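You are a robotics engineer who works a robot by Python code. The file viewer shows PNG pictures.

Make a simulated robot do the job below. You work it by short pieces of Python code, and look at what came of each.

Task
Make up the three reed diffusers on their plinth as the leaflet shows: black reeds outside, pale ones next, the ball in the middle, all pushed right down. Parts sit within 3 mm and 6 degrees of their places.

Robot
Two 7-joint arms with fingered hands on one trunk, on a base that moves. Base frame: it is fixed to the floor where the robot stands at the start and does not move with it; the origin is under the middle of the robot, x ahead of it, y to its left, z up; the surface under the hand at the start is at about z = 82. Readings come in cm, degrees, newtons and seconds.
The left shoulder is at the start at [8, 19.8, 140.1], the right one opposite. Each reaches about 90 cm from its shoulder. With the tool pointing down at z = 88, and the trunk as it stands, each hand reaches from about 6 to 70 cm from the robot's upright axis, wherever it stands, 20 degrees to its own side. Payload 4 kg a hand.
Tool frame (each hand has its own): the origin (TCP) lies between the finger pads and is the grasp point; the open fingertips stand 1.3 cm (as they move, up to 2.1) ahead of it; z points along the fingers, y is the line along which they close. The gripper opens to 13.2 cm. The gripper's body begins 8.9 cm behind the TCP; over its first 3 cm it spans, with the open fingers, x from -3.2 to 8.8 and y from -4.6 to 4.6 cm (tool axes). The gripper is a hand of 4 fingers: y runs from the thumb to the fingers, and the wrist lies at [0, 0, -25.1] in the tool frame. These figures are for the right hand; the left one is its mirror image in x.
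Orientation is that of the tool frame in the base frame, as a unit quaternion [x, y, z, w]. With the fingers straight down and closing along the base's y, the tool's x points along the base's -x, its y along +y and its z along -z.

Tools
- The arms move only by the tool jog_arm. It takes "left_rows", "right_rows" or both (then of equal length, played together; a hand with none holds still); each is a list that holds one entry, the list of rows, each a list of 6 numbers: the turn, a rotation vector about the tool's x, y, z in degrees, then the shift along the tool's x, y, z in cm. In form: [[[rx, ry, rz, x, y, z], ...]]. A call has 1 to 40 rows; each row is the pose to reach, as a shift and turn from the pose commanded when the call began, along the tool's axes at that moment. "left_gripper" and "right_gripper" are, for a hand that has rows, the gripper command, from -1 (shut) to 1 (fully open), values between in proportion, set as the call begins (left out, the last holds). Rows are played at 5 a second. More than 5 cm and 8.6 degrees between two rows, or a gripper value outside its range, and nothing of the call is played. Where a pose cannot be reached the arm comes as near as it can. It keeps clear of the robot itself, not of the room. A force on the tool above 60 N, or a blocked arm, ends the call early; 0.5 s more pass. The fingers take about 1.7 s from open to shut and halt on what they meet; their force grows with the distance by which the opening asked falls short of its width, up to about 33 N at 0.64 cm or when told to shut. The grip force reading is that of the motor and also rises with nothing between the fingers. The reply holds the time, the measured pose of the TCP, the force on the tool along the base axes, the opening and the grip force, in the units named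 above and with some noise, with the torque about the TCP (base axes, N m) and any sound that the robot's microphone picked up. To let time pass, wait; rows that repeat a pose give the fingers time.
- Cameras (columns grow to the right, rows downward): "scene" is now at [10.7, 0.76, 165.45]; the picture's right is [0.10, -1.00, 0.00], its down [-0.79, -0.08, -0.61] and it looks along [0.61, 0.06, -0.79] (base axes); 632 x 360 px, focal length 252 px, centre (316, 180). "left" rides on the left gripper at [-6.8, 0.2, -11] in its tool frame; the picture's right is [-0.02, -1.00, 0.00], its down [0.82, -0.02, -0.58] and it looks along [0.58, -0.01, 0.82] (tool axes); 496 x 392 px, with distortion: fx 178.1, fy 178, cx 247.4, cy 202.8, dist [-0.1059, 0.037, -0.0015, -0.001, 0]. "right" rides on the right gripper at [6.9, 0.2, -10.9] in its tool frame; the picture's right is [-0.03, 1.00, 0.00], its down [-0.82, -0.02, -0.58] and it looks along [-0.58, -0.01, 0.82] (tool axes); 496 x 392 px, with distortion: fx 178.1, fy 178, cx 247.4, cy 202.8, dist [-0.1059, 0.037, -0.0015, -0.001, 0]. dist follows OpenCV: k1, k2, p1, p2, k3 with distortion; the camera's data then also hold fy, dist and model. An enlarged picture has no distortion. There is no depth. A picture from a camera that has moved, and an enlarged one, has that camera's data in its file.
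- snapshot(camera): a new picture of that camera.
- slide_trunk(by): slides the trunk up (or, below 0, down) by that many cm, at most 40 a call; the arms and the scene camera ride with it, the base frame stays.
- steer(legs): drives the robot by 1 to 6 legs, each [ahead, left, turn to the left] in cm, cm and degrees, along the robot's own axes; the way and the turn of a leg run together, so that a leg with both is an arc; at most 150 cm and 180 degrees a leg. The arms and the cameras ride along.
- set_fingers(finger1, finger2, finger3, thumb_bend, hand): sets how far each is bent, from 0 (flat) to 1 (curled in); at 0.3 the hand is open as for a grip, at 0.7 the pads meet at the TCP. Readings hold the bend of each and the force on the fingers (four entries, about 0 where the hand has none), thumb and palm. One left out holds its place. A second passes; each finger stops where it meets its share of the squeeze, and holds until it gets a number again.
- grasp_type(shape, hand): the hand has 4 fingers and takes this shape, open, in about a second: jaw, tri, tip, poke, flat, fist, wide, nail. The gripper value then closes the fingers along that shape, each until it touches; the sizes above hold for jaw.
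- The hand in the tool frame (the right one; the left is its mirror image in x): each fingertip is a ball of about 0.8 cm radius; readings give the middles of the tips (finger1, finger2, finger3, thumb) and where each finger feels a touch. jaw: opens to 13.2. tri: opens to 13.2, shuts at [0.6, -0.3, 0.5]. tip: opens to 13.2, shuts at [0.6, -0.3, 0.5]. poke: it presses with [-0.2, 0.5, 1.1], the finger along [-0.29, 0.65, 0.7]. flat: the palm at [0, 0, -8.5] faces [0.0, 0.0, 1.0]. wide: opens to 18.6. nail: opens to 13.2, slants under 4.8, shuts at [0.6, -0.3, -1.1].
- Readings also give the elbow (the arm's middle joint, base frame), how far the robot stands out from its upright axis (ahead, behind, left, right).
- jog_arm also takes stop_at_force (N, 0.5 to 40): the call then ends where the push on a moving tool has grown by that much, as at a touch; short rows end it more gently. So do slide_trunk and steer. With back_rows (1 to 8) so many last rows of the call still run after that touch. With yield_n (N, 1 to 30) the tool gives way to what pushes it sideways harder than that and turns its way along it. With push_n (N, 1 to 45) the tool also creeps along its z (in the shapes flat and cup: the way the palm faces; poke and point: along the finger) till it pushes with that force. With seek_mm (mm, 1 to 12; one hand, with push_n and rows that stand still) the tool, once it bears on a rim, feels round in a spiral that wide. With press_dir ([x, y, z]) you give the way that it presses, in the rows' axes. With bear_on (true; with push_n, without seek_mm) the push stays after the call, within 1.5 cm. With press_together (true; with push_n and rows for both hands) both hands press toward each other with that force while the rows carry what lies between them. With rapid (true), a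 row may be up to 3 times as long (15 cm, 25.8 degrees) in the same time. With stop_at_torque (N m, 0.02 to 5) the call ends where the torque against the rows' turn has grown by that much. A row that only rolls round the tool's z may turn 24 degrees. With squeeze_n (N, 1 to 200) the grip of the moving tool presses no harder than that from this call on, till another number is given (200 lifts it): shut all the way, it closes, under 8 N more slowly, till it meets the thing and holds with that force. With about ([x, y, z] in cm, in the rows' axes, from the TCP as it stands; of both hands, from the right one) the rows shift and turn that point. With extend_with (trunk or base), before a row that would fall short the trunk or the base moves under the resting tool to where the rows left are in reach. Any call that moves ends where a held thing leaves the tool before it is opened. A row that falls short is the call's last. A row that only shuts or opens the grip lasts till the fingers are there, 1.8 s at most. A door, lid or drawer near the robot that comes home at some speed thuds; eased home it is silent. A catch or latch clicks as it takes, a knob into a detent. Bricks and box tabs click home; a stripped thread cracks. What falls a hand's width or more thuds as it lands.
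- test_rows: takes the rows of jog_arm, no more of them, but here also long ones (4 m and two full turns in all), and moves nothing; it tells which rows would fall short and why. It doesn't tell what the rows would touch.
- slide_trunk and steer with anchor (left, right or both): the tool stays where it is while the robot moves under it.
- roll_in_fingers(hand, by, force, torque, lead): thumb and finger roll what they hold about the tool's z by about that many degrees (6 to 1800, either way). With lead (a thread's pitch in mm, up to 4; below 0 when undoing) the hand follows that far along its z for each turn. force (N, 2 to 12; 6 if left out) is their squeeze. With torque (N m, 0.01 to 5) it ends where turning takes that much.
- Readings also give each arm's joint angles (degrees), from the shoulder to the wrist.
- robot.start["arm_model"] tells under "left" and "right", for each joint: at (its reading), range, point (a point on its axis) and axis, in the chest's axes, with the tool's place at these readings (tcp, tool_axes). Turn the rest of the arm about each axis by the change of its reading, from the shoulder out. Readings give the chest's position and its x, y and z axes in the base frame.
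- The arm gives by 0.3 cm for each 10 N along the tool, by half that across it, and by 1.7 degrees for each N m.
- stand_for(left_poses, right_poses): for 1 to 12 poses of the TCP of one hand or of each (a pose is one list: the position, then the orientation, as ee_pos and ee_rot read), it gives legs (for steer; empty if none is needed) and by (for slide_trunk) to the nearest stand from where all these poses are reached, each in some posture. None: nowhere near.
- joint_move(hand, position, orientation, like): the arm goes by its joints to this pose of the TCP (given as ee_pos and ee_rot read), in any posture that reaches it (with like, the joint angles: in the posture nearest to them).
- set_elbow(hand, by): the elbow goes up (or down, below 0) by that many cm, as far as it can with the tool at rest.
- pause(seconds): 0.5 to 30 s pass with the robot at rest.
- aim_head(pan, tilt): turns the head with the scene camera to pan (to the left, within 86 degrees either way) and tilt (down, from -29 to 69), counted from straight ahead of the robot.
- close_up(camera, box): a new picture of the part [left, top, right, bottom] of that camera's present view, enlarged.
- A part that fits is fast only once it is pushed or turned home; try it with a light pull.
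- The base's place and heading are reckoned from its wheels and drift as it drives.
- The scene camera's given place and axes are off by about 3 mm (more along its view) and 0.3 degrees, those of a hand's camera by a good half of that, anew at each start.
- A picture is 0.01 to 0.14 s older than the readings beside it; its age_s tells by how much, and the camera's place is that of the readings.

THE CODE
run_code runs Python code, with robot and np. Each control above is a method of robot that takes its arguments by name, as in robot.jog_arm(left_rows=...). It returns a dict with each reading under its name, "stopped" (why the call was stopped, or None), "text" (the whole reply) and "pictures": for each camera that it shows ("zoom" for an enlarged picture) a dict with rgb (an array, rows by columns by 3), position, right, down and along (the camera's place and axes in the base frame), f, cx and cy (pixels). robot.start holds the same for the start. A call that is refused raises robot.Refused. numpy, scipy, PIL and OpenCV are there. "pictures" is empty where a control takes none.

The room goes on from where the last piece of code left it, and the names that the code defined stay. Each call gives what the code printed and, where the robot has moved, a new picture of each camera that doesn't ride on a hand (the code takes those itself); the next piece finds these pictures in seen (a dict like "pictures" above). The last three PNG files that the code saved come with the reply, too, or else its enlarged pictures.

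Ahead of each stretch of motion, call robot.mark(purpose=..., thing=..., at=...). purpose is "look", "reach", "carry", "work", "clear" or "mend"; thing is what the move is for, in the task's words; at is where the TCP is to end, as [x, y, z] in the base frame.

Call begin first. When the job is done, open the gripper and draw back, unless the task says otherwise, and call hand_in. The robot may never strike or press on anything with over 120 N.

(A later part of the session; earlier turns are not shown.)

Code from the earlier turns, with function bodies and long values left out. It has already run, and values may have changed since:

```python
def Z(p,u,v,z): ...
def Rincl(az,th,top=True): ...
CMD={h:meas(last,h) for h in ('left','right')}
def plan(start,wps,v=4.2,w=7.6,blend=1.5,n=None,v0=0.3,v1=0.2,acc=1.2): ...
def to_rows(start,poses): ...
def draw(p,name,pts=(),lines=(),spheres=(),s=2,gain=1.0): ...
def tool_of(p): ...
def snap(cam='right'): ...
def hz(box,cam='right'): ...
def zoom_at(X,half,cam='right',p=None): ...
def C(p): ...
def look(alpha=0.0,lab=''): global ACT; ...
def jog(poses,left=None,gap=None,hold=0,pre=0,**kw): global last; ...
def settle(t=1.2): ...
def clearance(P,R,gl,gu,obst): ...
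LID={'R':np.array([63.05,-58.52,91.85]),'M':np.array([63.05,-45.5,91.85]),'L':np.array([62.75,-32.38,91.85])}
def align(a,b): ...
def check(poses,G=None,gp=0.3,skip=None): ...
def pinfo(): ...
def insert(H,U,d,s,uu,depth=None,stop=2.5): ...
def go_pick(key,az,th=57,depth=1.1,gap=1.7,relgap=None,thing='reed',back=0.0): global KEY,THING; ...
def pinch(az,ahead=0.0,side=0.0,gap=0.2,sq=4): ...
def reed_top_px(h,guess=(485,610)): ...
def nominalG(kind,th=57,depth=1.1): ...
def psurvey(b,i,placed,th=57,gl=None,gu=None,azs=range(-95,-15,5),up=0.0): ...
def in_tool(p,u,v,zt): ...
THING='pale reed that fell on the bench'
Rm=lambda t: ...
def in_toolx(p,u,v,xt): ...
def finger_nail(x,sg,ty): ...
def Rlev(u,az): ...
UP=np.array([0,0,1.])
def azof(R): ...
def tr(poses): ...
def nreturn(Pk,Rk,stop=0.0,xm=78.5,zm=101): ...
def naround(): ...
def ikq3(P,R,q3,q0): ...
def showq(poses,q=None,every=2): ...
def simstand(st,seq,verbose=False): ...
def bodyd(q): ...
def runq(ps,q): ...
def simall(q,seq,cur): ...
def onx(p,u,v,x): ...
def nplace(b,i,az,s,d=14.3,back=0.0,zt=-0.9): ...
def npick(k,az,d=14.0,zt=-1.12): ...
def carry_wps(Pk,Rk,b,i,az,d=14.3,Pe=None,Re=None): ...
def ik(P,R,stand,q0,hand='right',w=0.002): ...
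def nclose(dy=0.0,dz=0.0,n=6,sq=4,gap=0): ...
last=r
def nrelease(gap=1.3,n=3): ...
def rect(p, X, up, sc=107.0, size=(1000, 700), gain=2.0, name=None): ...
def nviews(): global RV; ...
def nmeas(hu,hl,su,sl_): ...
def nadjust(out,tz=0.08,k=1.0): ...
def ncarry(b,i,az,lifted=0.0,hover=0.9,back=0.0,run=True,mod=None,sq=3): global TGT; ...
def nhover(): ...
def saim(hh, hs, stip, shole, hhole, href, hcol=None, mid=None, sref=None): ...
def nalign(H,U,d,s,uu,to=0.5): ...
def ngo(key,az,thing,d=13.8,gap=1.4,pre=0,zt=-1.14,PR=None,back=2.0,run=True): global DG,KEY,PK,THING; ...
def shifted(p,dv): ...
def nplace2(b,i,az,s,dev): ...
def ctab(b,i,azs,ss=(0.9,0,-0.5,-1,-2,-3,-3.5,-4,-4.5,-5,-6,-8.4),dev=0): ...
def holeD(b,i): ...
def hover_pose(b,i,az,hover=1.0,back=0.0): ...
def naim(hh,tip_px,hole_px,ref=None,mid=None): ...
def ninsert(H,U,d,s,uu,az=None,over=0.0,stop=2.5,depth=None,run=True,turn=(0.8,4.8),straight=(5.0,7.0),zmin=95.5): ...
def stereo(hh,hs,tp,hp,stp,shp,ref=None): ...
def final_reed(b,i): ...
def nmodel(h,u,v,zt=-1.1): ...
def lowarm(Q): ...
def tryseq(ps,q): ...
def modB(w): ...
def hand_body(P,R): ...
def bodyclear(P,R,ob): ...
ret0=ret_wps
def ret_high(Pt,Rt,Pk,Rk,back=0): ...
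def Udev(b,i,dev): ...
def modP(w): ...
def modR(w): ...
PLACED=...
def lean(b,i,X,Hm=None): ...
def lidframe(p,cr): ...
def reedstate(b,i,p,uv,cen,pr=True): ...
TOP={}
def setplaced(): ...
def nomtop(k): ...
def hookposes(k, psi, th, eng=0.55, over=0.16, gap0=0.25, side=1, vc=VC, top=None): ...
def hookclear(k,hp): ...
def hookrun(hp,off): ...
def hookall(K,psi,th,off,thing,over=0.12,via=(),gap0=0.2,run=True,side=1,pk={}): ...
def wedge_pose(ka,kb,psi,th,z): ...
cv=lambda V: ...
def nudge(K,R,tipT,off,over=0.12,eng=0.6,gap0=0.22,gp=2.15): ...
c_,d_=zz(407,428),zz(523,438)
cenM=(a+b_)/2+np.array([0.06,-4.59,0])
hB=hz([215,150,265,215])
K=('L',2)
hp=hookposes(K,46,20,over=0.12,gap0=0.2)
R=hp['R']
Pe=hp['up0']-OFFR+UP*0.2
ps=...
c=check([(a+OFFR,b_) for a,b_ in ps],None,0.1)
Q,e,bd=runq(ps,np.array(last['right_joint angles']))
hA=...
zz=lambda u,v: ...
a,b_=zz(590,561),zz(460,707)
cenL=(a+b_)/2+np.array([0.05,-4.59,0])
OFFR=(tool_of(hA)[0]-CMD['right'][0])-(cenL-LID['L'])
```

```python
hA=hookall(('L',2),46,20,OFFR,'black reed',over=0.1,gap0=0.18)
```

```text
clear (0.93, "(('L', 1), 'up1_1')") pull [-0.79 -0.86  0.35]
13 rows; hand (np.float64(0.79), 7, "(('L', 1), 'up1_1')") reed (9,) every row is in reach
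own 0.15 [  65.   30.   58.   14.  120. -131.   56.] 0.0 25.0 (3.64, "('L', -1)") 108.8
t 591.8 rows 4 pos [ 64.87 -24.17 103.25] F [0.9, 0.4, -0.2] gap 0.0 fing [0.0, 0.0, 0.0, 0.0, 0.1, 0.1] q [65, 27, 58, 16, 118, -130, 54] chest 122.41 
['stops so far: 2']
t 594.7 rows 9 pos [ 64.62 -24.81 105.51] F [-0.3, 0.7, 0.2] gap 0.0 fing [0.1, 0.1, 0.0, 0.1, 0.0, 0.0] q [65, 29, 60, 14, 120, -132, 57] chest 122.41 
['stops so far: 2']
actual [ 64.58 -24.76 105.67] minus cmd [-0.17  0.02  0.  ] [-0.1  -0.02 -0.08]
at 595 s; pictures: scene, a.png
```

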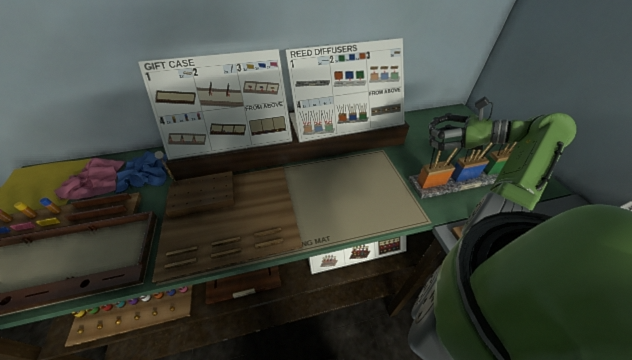

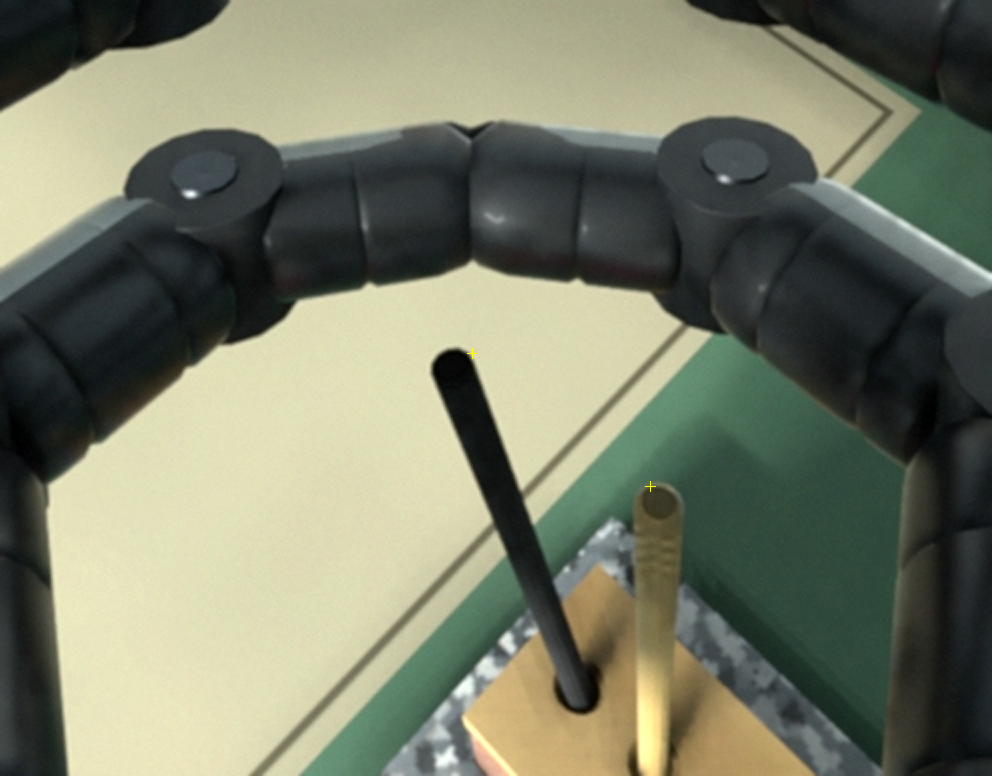

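```python
a,b_=zz(599,567),zz(464,718); cenL=(a+b_)/2+np.array([0.05,-4.59,0]); print(cenL-LID['L'])
TOP[('L',2)]=reedstate('L',2,hA,(453,366),cenL); TOP[('L',1)]=reedstate('L',1,hA,(659,502),cenL); setplaced()
def ret_L(Pt,Rt,Pk,Rk,back=0):
    a1=azof(Rk)
    return [(Pt+np.array([2.5,5,0.6]),Rincl(44,18)),(np.array([73,0,103.5]),Rincl(40,8)),(np.array([75.5,22,99.]),Rlev(UP,a1-4)),(Pk-Rk[:,2]*7,Rk),(Pk-Rk[:,2]*2.5,Rk),(Pk,Rk)]
ret_wps=ret_L
for az in (47,51): res=ngo((2,0),az,'ball reed',gap=1.6,pre=0,d=12.2,run=False)
```

```text
[-0.07 -0.16  0.  ]
L 2 top [ 62.27 -26.58 103.06] angle off 1.1 foot off [ 0.1  -0.03] |0.10|
L 1 top [ 62.66 -29.14 103.34] angle off 2.1 foot off [-0.1  -0.19] |0.21|
26 rows; hand (np.float64(1.29), 0, "(('L', 2), 'up-1_0')") reed (9,) every row is in reach
body 12.2 err 0.0 low 109.7 [-22  47   2  34 116 -18 -17]
NOT RUN [24.8, 23.8, 22.3, 19.9, 17.8, 15.9, 14.3, 13.2, 12.5, 12.2, 12.3, 12.8, 13.6, 14.3, 15.1, 16.0, 16.9, 18.0, 19.0, 20.3, 21.7, 22.8, 23.6, 24.3, 24.9, 25.2]
26 rows; hand (np.float64(1.29), 0, "(('L', 2), 'up-1_0')") reed (9,) every row is in reach
body 12.6 err 0.0 low 109.7 [-21  49   4  27 119 -25 -17]
NOT RUN [24.9, 23.8, 22.3, 20.0, 17.8, 15.9, 14.3, 13.3, 12.7, 12.6, 12.8, 13.3, 14.1, 14.8, 15.5, 16.4, 17.4, 18.5, 19.5, 20.8, 22.3, 23.3, 24.1, 24.8, 25.4, 25.7]
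at 595 s; pictures: scene
```

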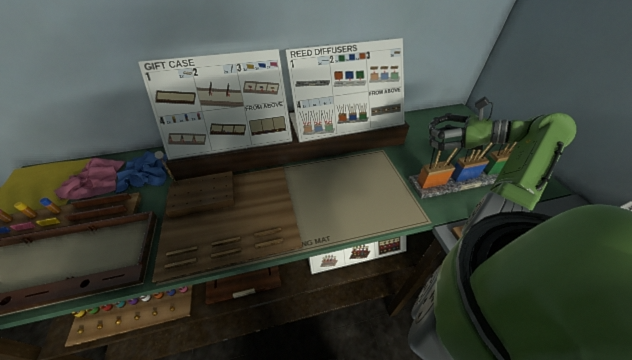

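```python
res=ngo((2,0),51,'ball reed',gap=1.6,pre=0,d=12.2,zt=-1.1)
ret_wps=ret0
```

```text
26 rows; hand (np.float64(1.29), 0, "(('L', 2), 'up-1_0')") reed (9,) every row is in reach
body 12.6 err 0.0 low 109.7 [-21  48   4  27 118 -25 -16]
t 601.1 rows 27 pos [81.25 53.16 95.12] F [0.1, -0.3, -0.1] gap 1.53 fing [0.0, 0.1, 0.0, 0.0, 0.0, 0.0] q [-21, 45, 7, 30, 112, -24, -10] chest 122.36 
['stops so far: 2']
actual [81.11 53.03 95.1 ] minus cmd [-0.08  0.03 -0.12] [-0.21 -0.1  -0.14]
target in tool [ 0.11 -0.   -0.07] act-cmd [-0.02  0.1  -0.12]
at 601 s; pictures: scene, a.png, c.png
```

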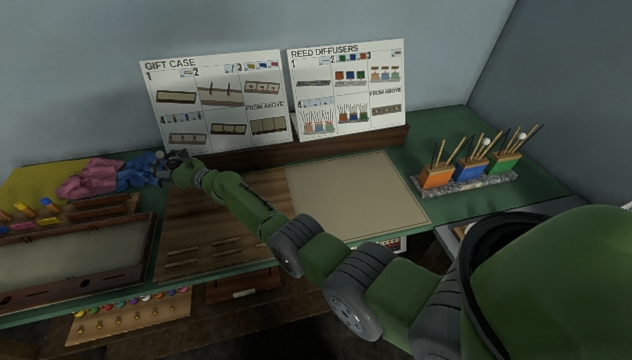

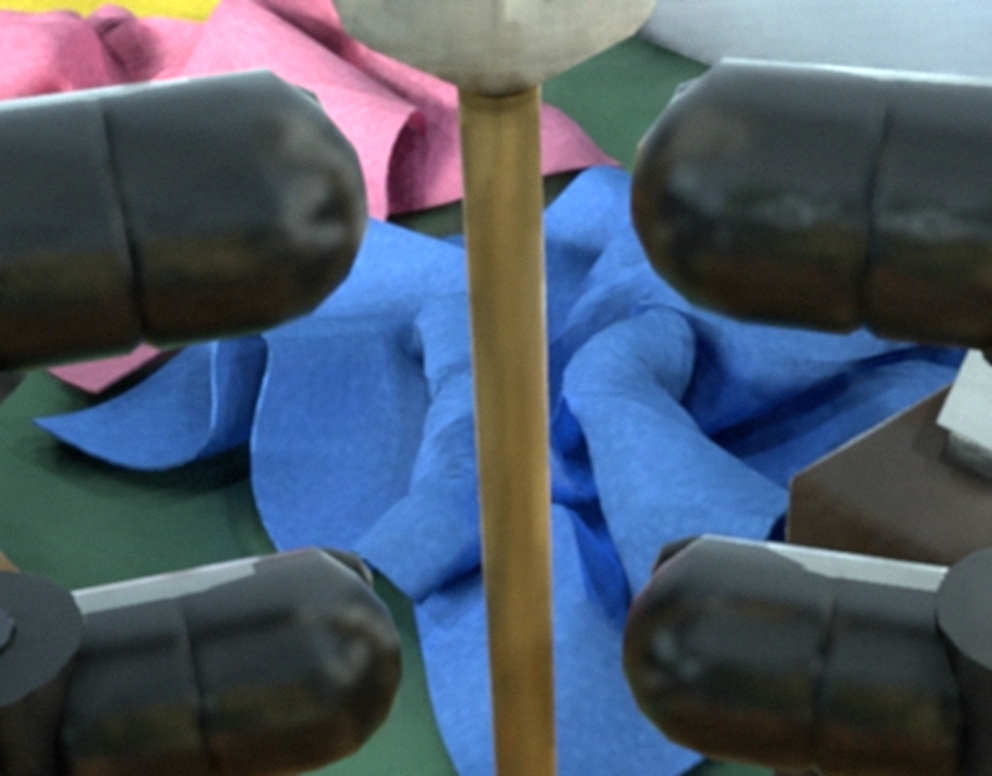

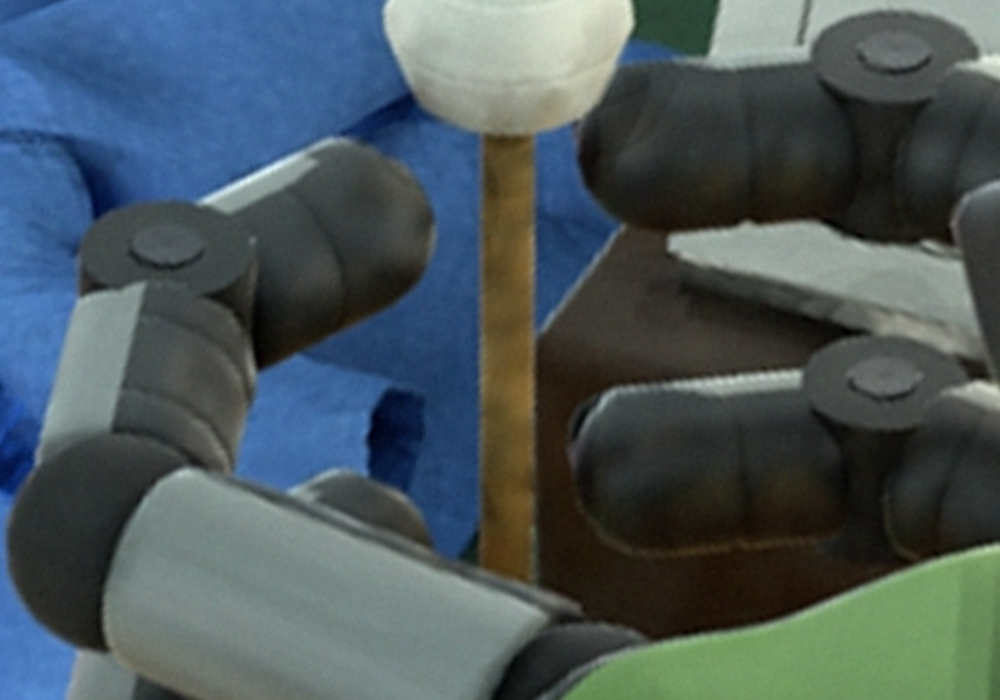

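```python
out=nmeas((368,631,504),(402,623,521),(435,578,508),(433,574,507)); m=out.mean(0); print(m)
robot.mark(purpose='reach',thing=THING,at=CMD['right'][0].tolist())
ht=nclose(0.03,float(np.clip(m[1]-0.015,-0.04,0.04)))
```

```text
dy,dz upper/lower [[0.03, 0.03], [0.07, 0.06]] cy,cz 0.9 -0.43
[0.05 0.04]
t 602.9 rows 6 pos [81.25 53.15 95.13] F [-0.7, 0.0, -0.4] gap 0.25 fing [2.2, 2.8, 2.9, 0.1, 2.4, 0.0] q [-21, 46, 7, 30, 112, -24, -10] chest 122.36 
['stops so far: 2']
tips [1.83, 0.72, -1.05] [1.88, -1.03, -1.08] ff [2.2, 2.8, 2.9, 0.1, 2.4, 0.0] grip 3.9 gap 0.25 ['right_touch: [[1.84, 0.14, -0.99], [-1.77, 0.22, -1.02], [-1.83, -0.27, -0.98], [1.9, -0.33, -1.08]]']
actual [81.12 53.03 95.11] minus cmd [-0.12  0.03 -0.12] [-0.16 -0.07 -0.14]
at 603 s; pictures: scene, a.png, c.png, b.png
```

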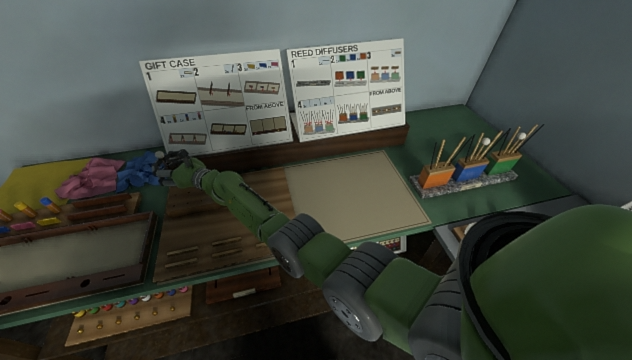

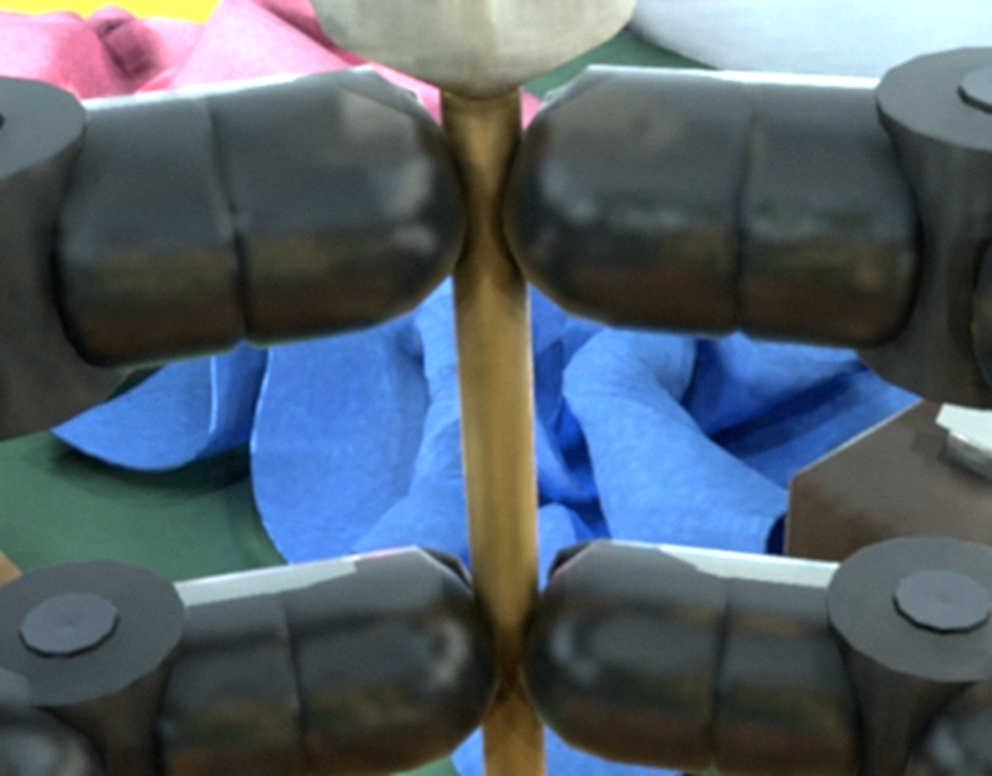

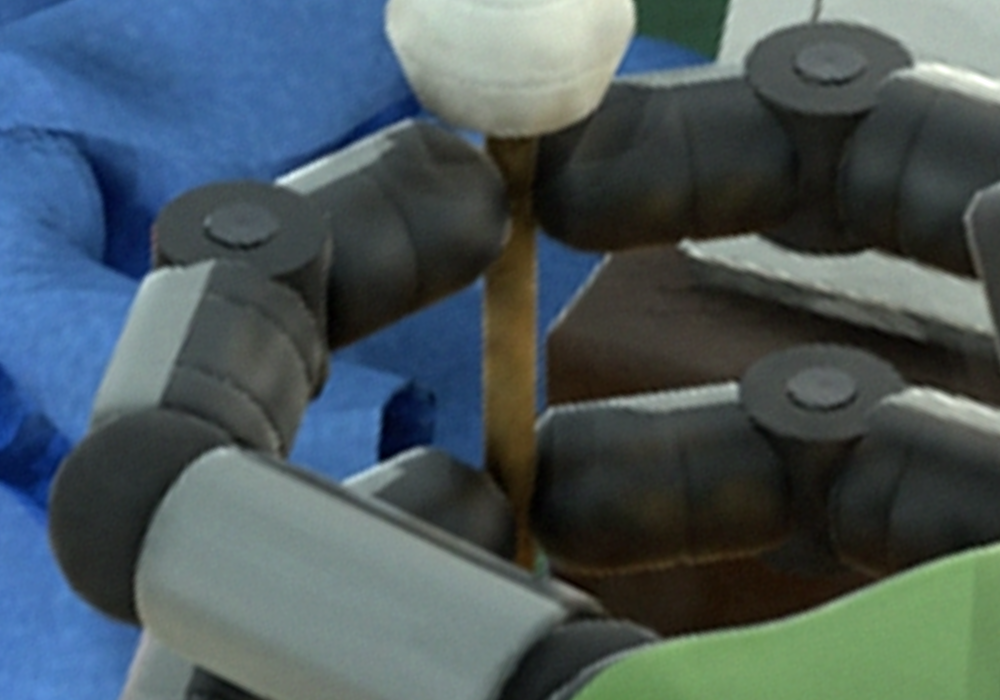

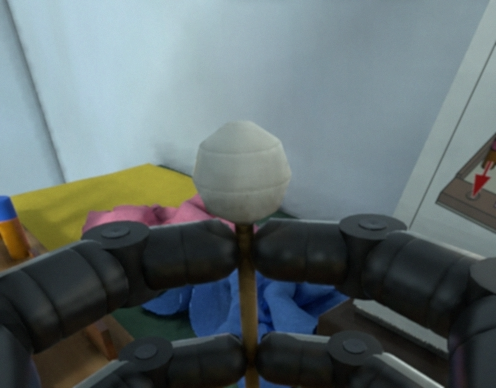

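```python
G=nmodel(ht,2*242,2*172,-1.0); DEV=0; DEVX=0
def modB(w):
    Pt,Rt=CMD['right']; Pe,Re=w[-1]; zc=109.6
    w=list(w); w[2]=(np.r_[78.5,38,zc-3.5],Rlev(UP,azof(Rt)-5)); w[3]=(np.array([78,16,zc]),Rlev(UP,20)); w[4]=(np.array([76,-6,zc]),Rlev(UP,-13))
    w[5]=(np.r_[70.5,Pe[1]+3,zc],Rlev(UP,0.8*azof(Re))); w[6]=(np.r_[Pe[0]+0.6,Pe[1]+0.1,zc-0.8],Re)
    return w
for az in (-72,-68,-65):
    ps=ncarry('L',0,az,hover=0.8,run=False,mod=modB)
    Q,e,bd=runq(ps,np.array(last['right_joint angles']))
    pp=[nplace2('L',0,az,s,0) for s in np.arange(0.8,-8.2,-0.5)]
    Q2,e2,bd2=runq(pp,Q[-1]); print(az,np.round(Q2[::4]).astype(int).tolist(),np.round(lowarm(Q2)[::3],1),round(e2,2),round(bd2,1))
    print([float(clearance(P,R,0.25,0.25,PLACED)[0]) for P,R in pp[::2]])
    print(robot.test_rows(right_rows=[to_rows(CMD['right'],ps+pp[4::4]+pp[-1:])])['text'][:300].split('\n')[0])
```

```text
top [ 3.77 -0.15 -1.  ] tip [-12.18   0.16  -1.  ]
33 rows; hand (np.float64(1.19), 32, "(('L', 2), 'up-1_2')") reed (np.float64(1.19), 32, "('L', -1)") every row is in reach
body 9.6 err 0.0 [ 29  -5  44  75 -55 -67 170]
NOT RUN
-72 [[29, -5, 44, 75, -55, -67, 169], [29, -2, 35, 80, -56, -66, 170], [29, 7, 15, 91, -56, -66, 170], [29, 20, -12, 105, -56, -65, 170], [30, 18, -12, 104, -56, -64, 170]] [109.5 108.  106.5 105.  103.8 102.6] 1.07 15.9
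[1.06, 1.17, 1.29, 1.13, 1.1, 1.19, 1.08, 0.96, 0.85]
right hand would fall short: row 37, 38 (row 37: joint 7 at its end (1 is at the shoulder); short by 1.0 cm and 0.0 degrees; another posture of the arm reaches the last pose; with extend_with the robot looks for a place from which the rows are in reach)
32 rows; hand (np.float64(0.82), 31, "(('L', 2), 'up-1_2')") reed (np.float64(1.19), 31, "('L', -1)") every row is in reach
body 9.6 err 0.0 [ 31 -14  59  66 -56 -59 170]
NOT RUN
-68 [[31, -15, 60, 66, -56, -60, 169], [31, -12, 52, 70, -57, -59, 170], [31, -7, 38, 78, -57, -59, 170], [31, 1, 20, 88, -57, -59, 170], [31, 17, -12, 104, -57, -59, 170]] [109.5 108.  106.5 105.  103.5 102. ] 0.34 13.2
[0.73, 0.86, 1.0, 0.8, 0.77, 0.92, 0.97, 0.87, 0.77]
every row is in reach
32 rows; hand (np.float64(0.57), 31, "(('L', 2), 'up-1_2')") reed (np.float64(1.19), 31, "('L', -1)") every row is in reach
body 9.6 err 0.0 [ 32 -19  65  63 -56 -54 169]
NOT RUN
-65 [[32, -20, 66, 63, -56, -54, 167], [32, -19, 62, 64, -59, -54, 170], [32, -14, 50, 71, -59, -54, 170], [32, -8, 36, 79, -59, -54, 170], [32, 1, 17, 90, -59, -54, 170]] [109.4 107.9 106.4 104.9 103.4 101.9] 0.0 11.9
[0.51, 0.64, 0.77, 0.59, 0.55, 0.69, 0.82, 0.79, 0.69]
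every row is in reach
at 603 s; pictures: scene
```

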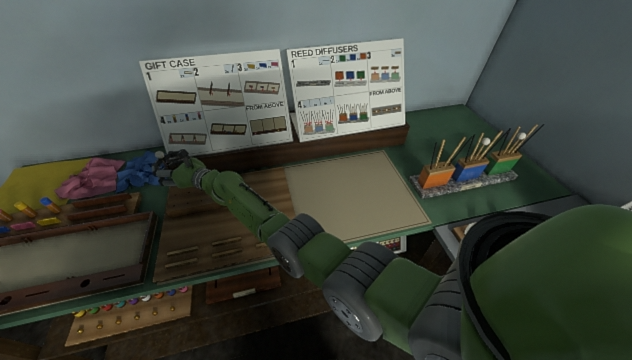

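```python
def mkmod(z2,a2,z3,a3,a4):
    def m(w):
        Pt,Rt=CMD['right']; Pe,Re=w[-1]; zc=109.6
        return [w[0],(Pt+UP*5.2-Rt[:,2]*3.0,Rlev(UP,azof(Rt)-6)),(np.r_[79,42,z2],Rlev(UP,a2)),(np.array([78,24,z3]),Rlev(UP,a3)),(np.array([75,-6,108]),Rlev(UP,a4)),(np.r_[70,Pe[1]+4,zc],Rlev(UP,azof(Re)+4)),(np.r_[Pe[0]+0.6,Pe[1]+0.1,zc-0.8],Re),(Pe,Re)]
    return m
for args in ((100.5,15,101,-20,-50),(100.3,10,102,-25,-52),(101,20,103,-15,-50)):
    ps=ncarry('L',0,-72,hover=0.8,run=False,mod=mkmod(*args))
    Q,e,bd=runq(ps,np.array(last['right_joint angles'])); print(np.round(Q[4::3,4:]).astype(int).tolist(),np.round(np.abs(np.diff(Q,axis=0)).max(0)))
    pp=[nplace2('L',0,-72,s,0) for s in np.arange(0.8,-8.2,-0.5)]
    Q2,e2,bd2=runq(pp,Q[-1]); print(np.round(Q2[::8]).astype(int).tolist(),round(e2,2),round(bd2,1))
    print(robot.test_rows(right_rows=[to_rows(CMD['right'],ps+pp[8::8]+pp[-1:])])['text'][:300].split('\n')[0])
```

```text
35 rows; hand (np.float64(1.19), 34, "(('L', 2), 'up-1_2')") reed (np.float64(1.19), 34, "('L', -1)") every row is in reach
body 11.6 err 0.0 [ 29 -21  87  33  80  63 -27]
NOT RUN
[[101, -23, 1], [90, -6, 3], [84, 24, -6], [79, 48, -14], [73, 68, -21], [74, 72, -28], [75, 74, -33], [78, 71, -34], [81, 66, -34], [82, 64, -32], [80, 63, -27]] [ 5.  9. 11.  3.  4. 10.  4.]
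[[29, -22, 87, 34, 80, 63, -28], [29, -21, 82, 33, 76, 62, -22], [29, -18, 76, 32, 72, 62, -15]] 0.0 11.4
every row is in reach
36 rows; hand (np.float64(1.19), 35, "(('L', 2), 'up-1_2')") reed (np.float64(1.19), 35, "('L', -1)") every row is in reach
body 11.7 err 0.0 [ 29 -21  84  36  80  63 -28]
NOT RUN
[[101, -23, 1], [90, -6, 3], [84, 24, -6], [78, 50, -15], [71, 72, -22], [71, 77, -29], [73, 78, -34], [76, 75, -36], [80, 69, -36], [83, 65, -35], [81, 63, -29]] [ 5.  9. 10.  3.  4. 10.  4.]
[[29, -21, 85, 36, 80, 63, -29], [29, -20, 79, 36, 77, 62, -23], [29, -18, 73, 34, 73, 62, -17]] 0.0 11.5
every row is in reach
34 rows; hand (np.float64(1.19), 33, "(('L', 2), 'up-1_2')") reed (np.float64(1.19), 33, "('L', -1)") every row is in reach
body 11.4 err 0.0 [ 29 -22  90  29  79  63 -25]
NOT RUN
[[101, -23, 1], [89, -6, 4], [85, 22, -6], [81, 46, -15], [76, 63, -23], [75, 70, -28], [75, 74, -32], [78, 69, -32], [80, 65, -31], [80, 63, -27]] [ 5.  9. 11.  3.  4.  9.  4.]
[[29, -23, 90, 29, 78, 63, -26], [29, -21, 85, 29, 75, 62, -20], [29, -19, 79, 28, 71, 62, -14]] 0.0 11.2
every row is in reach
at 603 s; pictures: scene
```

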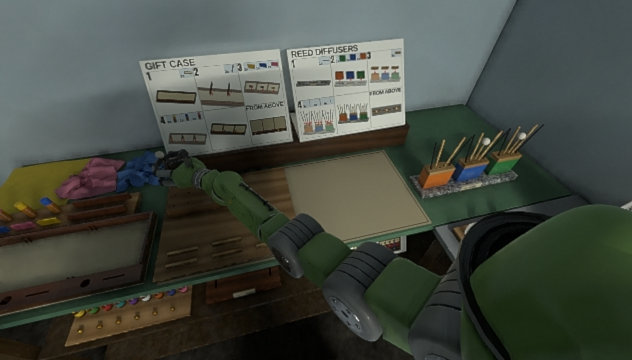

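```python
res=ncarry('L',0,-72,hover=0.8,mod=mkmod(100.5,15,101,-20,-50),sq=4)
```

```text
35 rows; hand (np.float64(1.19), 34, "(('L', 2), 'up-1_2')") reed (np.float64(1.19), 34, "('L', -1)") every row is in reach
body 11.6 err 0.0 [ 29 -21  87  33  80  63 -27]
t 610.9 rows 36 pos [ 62.82 -33.43 104.7 ] F [-0.5, 0.6, -0.5] gap 0.24 fing [2.0, 2.5, 2.3, 0.0, 2.0, 0.0] q [29, -23, 91, 30, 79, 63, -26] chest 122.37 
['stops so far: 2']
tips [1.83, 0.72, -1.05] [1.84, -0.9, -1.08] ff [2.0, 2.5, 2.3, 0.0, 2.0, 0.0] grip 3.9 gap 0.24 ['right_touch: [[1.77, 0.2, -1.03], [-1.87, 0.16, -0.82], [-1.76, -0.31, -0.94], [1.85, -0.36, -1.06]]']
actual [ 63.   -33.48 104.88] minus cmd [-0.01  0.07  0.1 ] [ 0.17 -0.08  0.05]
at 611 s; pictures: scene, a.png, b.png, c.png
```

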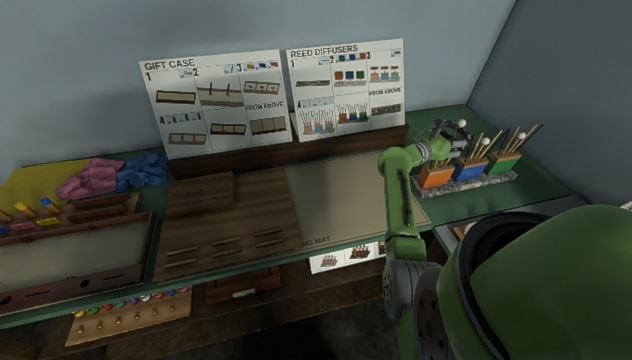

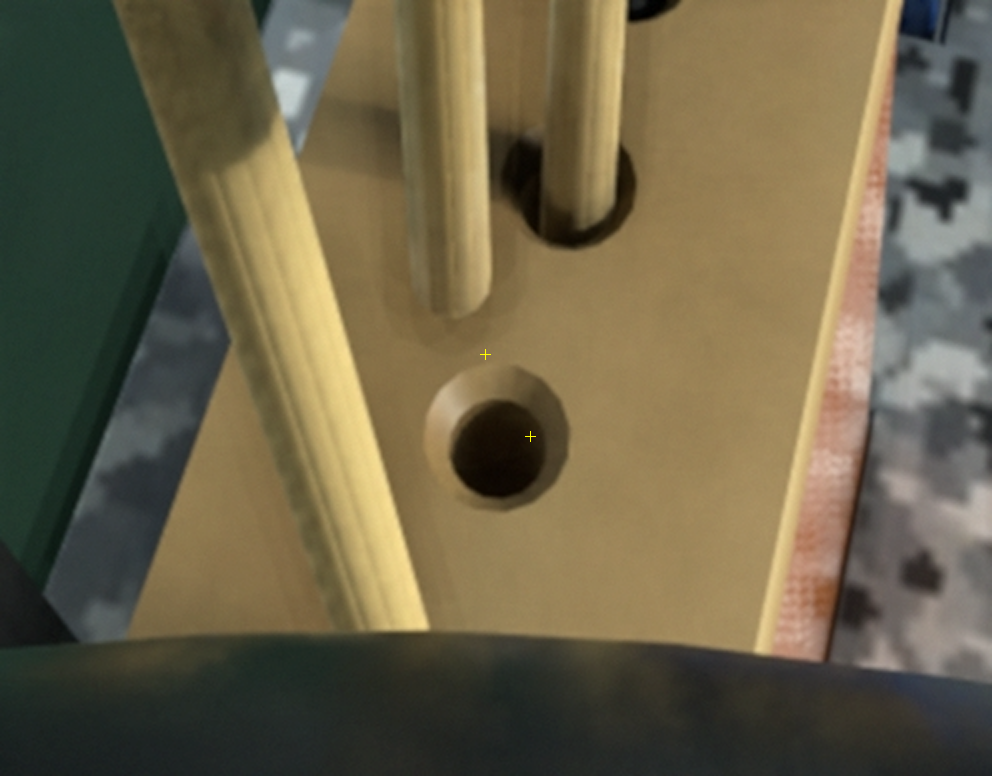

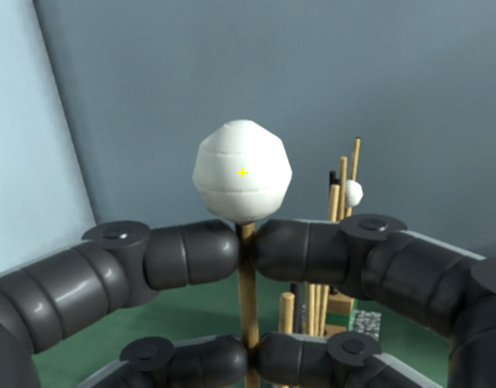

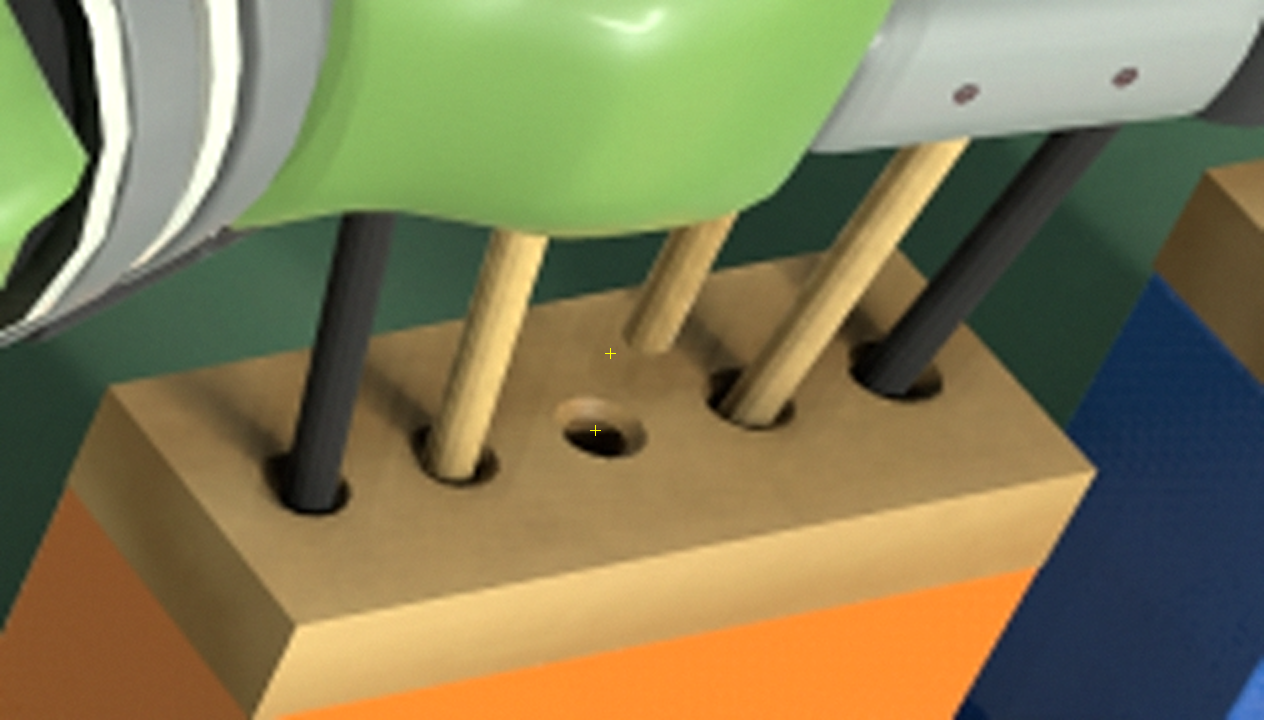

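```python
hh,ht,hs=res
d2,s2=stereo(hh,hs,(451,293),(497,437),(648,340),(600,428))
H,U,d,s,uu=naim(hh,(451,293),(497,437),mid=-0.95)
print(in_toolx(ht,2*242.5,2*171,G['top'][0]),G['top'])
if np.linalg.norm(d-d2)<0.15:
    ht=ninsert(H,U,(d+d2)/2-CMD['right'][1][:,2]*0.05,(s+s2)/2,uu,az=-72,over=0,zmin=94.5)
```

```text
stereo corr [-0.37  0.41  0.  ] height 0.82 [0.03 0.03]
lid [ 62.72 -32.42  91.85] tip in tool [-12.18  -0.05  -0.61] corr [-0.37  0.36  0.  ] tool [ 0.    0.25 -0.45] height 0.86 angle off [ 1.06  1.4  -0.  ]
[ 3.77 -0.14 -0.91] [ 3.77 -0.12 -1.05]
23 rows; hand (np.float64(0.69), 22, "(('L', 1), 'up-1_0')") reed (9,) every row is in reach
body 11.3 err 0.0 low 101.0
t 616.0 rows 23 pos [ 62.77 -33.4   95.81] F [0.3, 0.5, -0.2] gap 0.26 fing [1.7, 3.1, 3.2, 0.0, 1.6, 0.0] q [29, -20, 79, 30, 74, 62, -16] chest 122.04 
['stops so far: 2']
actual [ 62.79 -33.27  95.76] minus cmd [-0.12  0.08 -0.07] [ 0.11 -0.29 -0.02]
tip now [ 62.64 -32.35  83.6 ] top [ 62.58 -32.34  99.55]
tips [1.78, 0.72, -1.21] [1.93, -0.88, -1.09] ff [1.7, 3.1, 3.2, 0.0, 1.6, 0.0] grip 4.8 gap 0.26 ['right_touch: [[1.48, 0.26, -0.53], [-1.77, 0.2, -0.6], [-1.76, -0.35, -0.63], [2.04, -0.29, -0.61]]']
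at 616 s; pictures: scene, b.png, a.png
```

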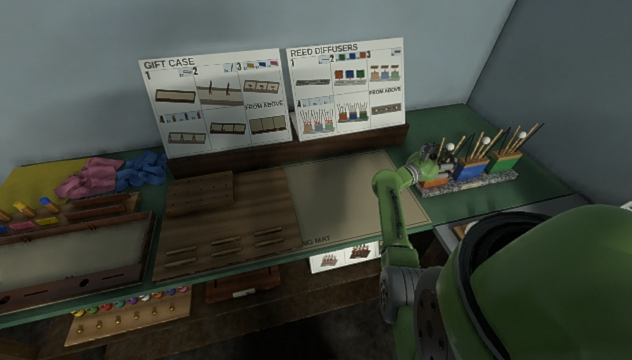

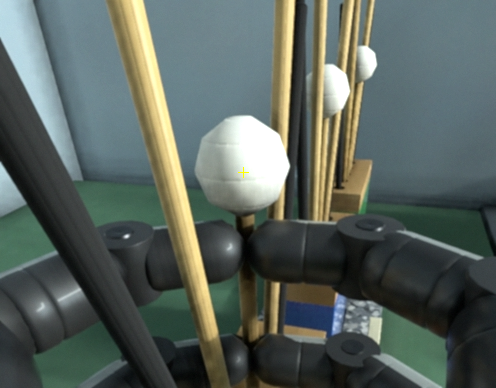

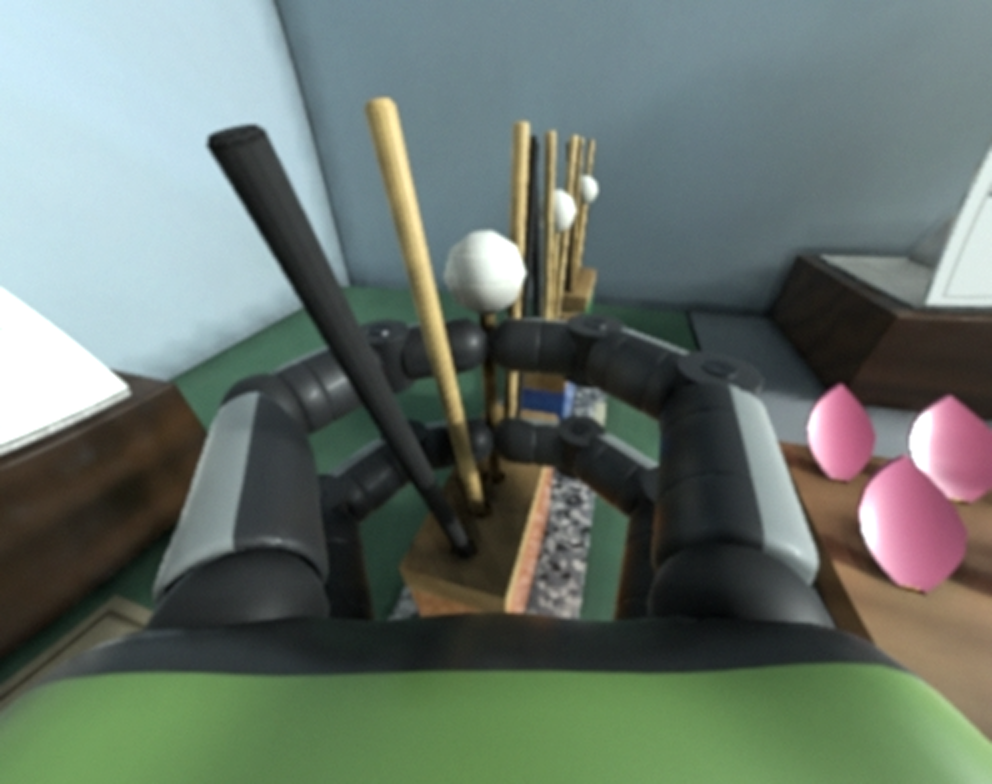

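```python
Pa,Ra=tool_of(ht); Bc=Pa+Ra@in_tool(ht,2*242,2*165,-0.62); print('ball',Bc,'in tool',in_tool(ht,2*242,2*165,-0.62))
h2=hz([195,215,305,310]); draw(C(h2),'a.png',gain=2.0)
hs2=zoom_at(LID['L']+np.array([0,0,5]),36,'scene'); draw(C(hs2),'c.png',gain=1.6,pts=[nomtop(('L',0))])
print(np.degrees(np.arcsin(Ra[:2,0])))
```

```text
ball [ 62.75 -32.74  99.6 ] in tool [ 3.83 -0.16 -0.62]
[ 0.03 -1.52]
at 616 s; pictures: a.png, c.png
```

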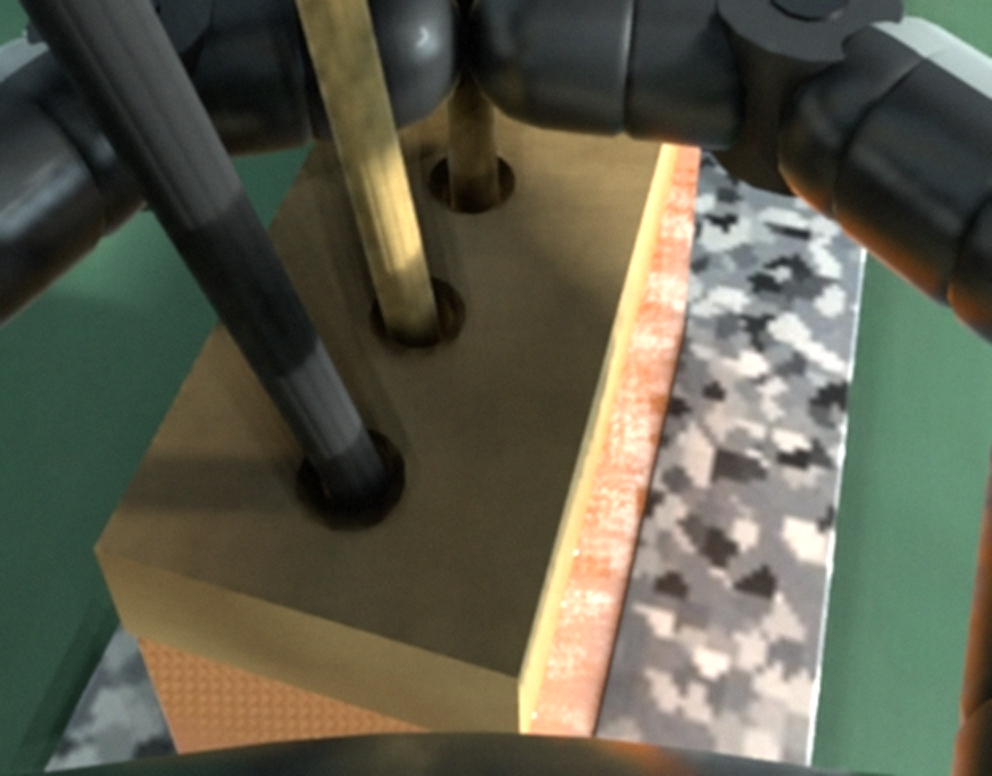

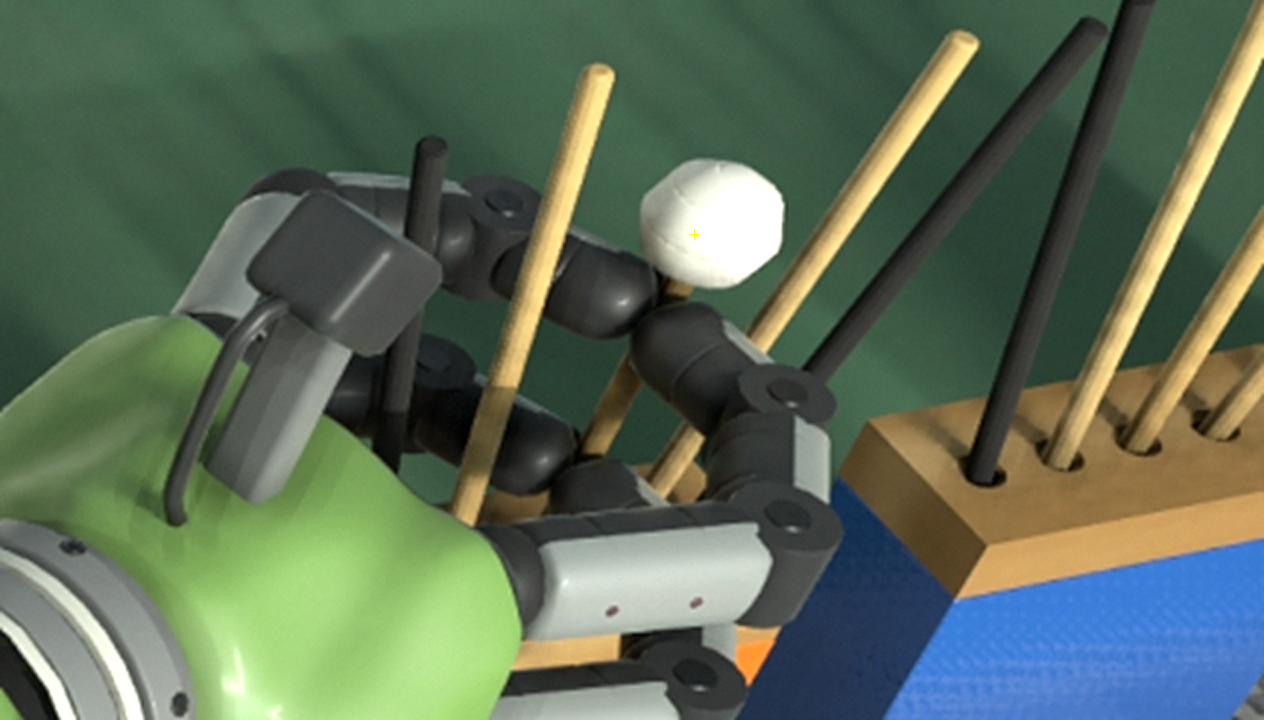

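```python
Hc=Z(C(h2),472,181,91.85); print('hole',Hc,'ball-hole',Bc-Hc)
Bs=Z(C(hs2),712,223,99.7); print('scene ball',Bs,'rel. to lid',Bs-np.array([62.53,-32.52,0]))
```

```text
hole [ 62.58 -32.21  91.85] ball-hole [ 0.17 -0.53  7.75]
scene ball [ 62.72 -32.95  99.7 ] rel. to lid [ 0.19 -0.43 99.7 ]
at 616 s; pictures: none, as the robot has not moved
```

```python
Pt,Rt=CMD['right']; Rn=align(Rt[:,0],UP)@Rt; Pn=Pt+np.array([-0.13,0.35,0.06])
robot.mark(purpose='work',thing='ball reed',at=Pn.tolist())
r=jog(plan(CMD['right'],[(Pn,Rn)],n=3),stop_at_force=3); settle(); look(0,'upright'); pinfo()
ht=hz([205,70,285,232]); h2=hz([195,215,305,310]); draw(C(h2),'a.png',gain=2.0)
hs2=zoom_at(LID['L']+np.array([0,0,5]),36,'scene'); draw(C(hs2),'c.png',gain=1.6,pts=[nomtop(('L',0))])
PLACED[('L',0)]=final_reed('L',0); TOP[('L',0)]=PLACED[('L',0)]['top']
P,R=ACT
print([(float(c[0]),c[1][1]) for c in [clearance(P+UP*z+R[:,2]*0.1,R,3.8,3.8,PLACED) for z in (0,1,2,3,4,5,6,7,8,9,10,11)]])
```

```text
t 617.1 rows 3 pos [ 62.57 -33.06  95.9 ] F [-0.6, -1.4, -0.8] gap 0.19 fing [1.3, 2.6, 2.1, 0.1, 1.7, 0.1] q [29, -20, 78, 31, 72, 63, -15] chest 122.04 
['stops so far: 2']
actual [ 62.62 -32.92  95.82] minus cmd [-0.16  0.09 -0.07] [ 0.26 -0.11  0.02]
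tips [1.83, 0.73, -1.08] [1.93, -0.88, -1.09] ff [1.3, 2.6, 2.1, 0.1, 1.7, 0.1] grip 4.1 gap 0.19 ['right_touch: [[1.85, 0.11, -0.53], [-1.83, 0.2, -0.55], [-1.87, -0.35, -0.55], [2.0, -0.26, -0.7]]']
[(1.38, 1), (0.97, 0), (0.76, 0), (0.92, 0), (1.25, 0), (0.86, 0), (0.8, 0), (1.09, 0), (1.64, 0), (1.64, 2), (1.79, 2), (2.23, 2)]
at 617 s; pictures: scene, a.png, c.png
```

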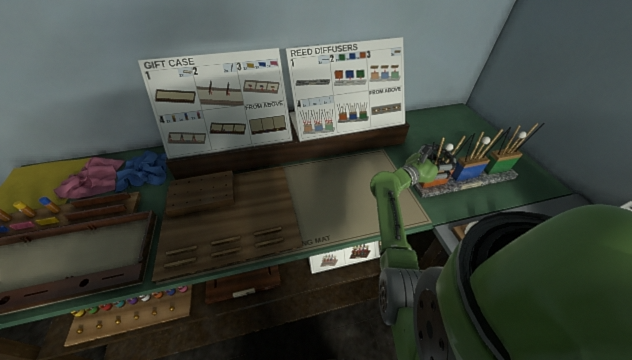

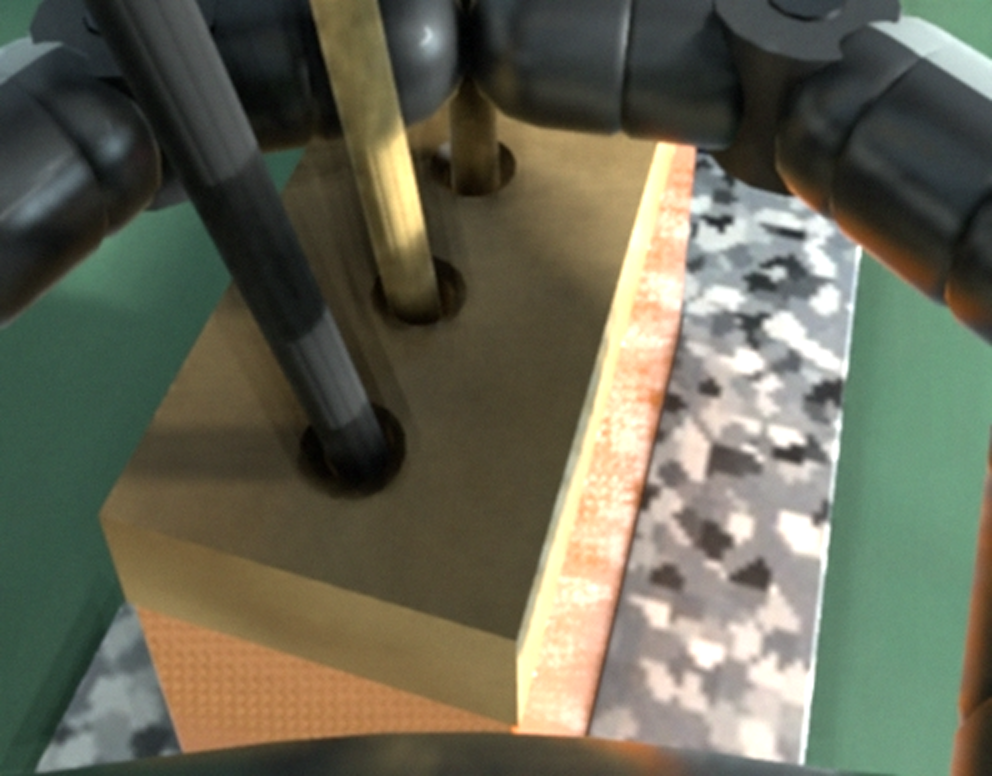

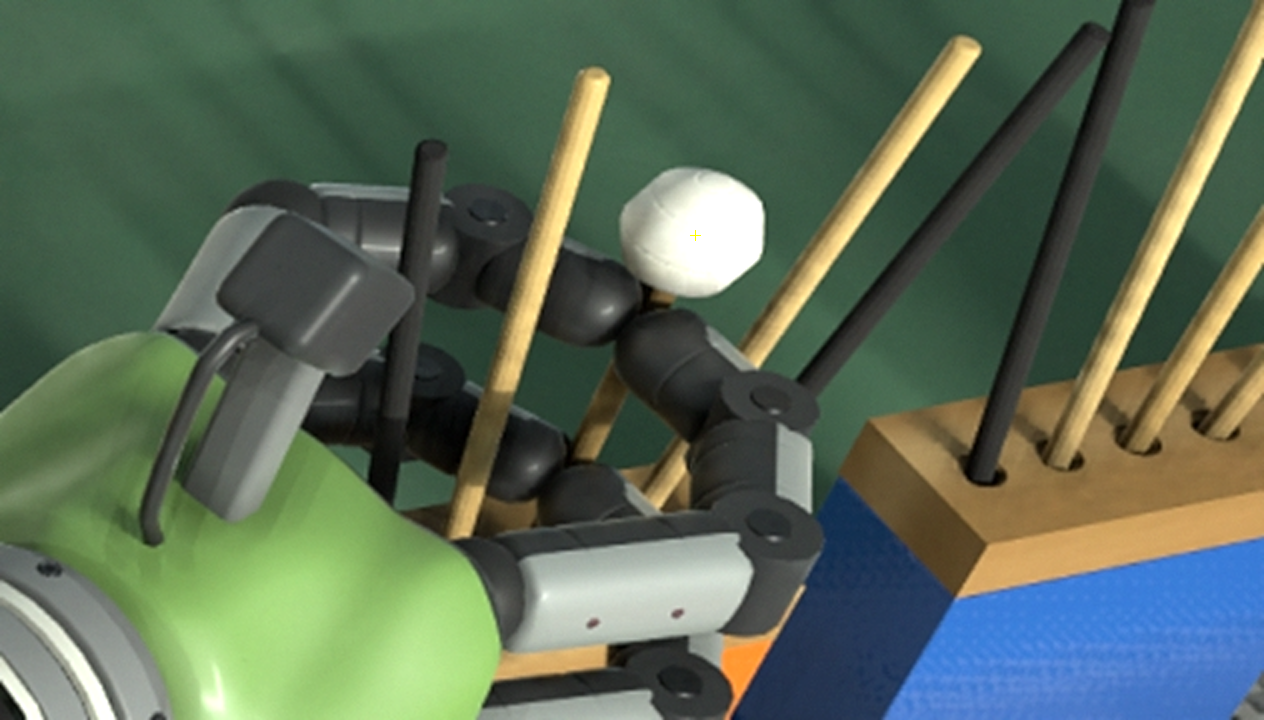

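```python
Pt,Rt=CMD['right']
Pu=Pt+UP*11.3+Rt[:,2]*0.1
ps=plan(CMD['right'],[(Pt+UP*1.0+Rt[:,2]*0.1,Rt),(Pu,Rt)],v=2.2,v0=0.2,v1=0.5,acc=0.7,blend=0.3)
c=check(ps,None,3.8)
robot.mark(purpose='clear',thing='ball reed',at=Pu.tolist())
r=jog(ps,gap=3.8,pre=3); settle(); look(0,'up')
hF=snap(); draw(C(hF),'a.png',gain=1.3,pts=[nomtop(k) for k in PLACED])
hA=hz([215,150,315,310]); draw(C(hA),'b.png',gain=1.6,pts=[nomtop(k) for k in PLACED])
hP=hz([370,170,496,330]); draw(C(hP),'c.png',gain=1.4)
```

```text
8 rows; hand (np.float64(0.69), 3, "(('L', 0), 'up1_0')") reed (9,) every row is in reach
t 621.0 rows 11 pos [ 62.62 -33.02 107.1 ] F [0.7, 0.6, -0.2] gap 3.66 fing [0.0, 0.0, 0.1, 0.0, 0.0, 0.0] q [29, -24, 93, 34, 82, 64, -33] chest 122.04 
['stops so far: 2']
actual [ 62.61 -32.95 107.16] minus cmd [-0.21  0.14 -0.03] [-0.24  0.08  0.06]
at 621 s; pictures: scene, a.png, b.png, c.png
```

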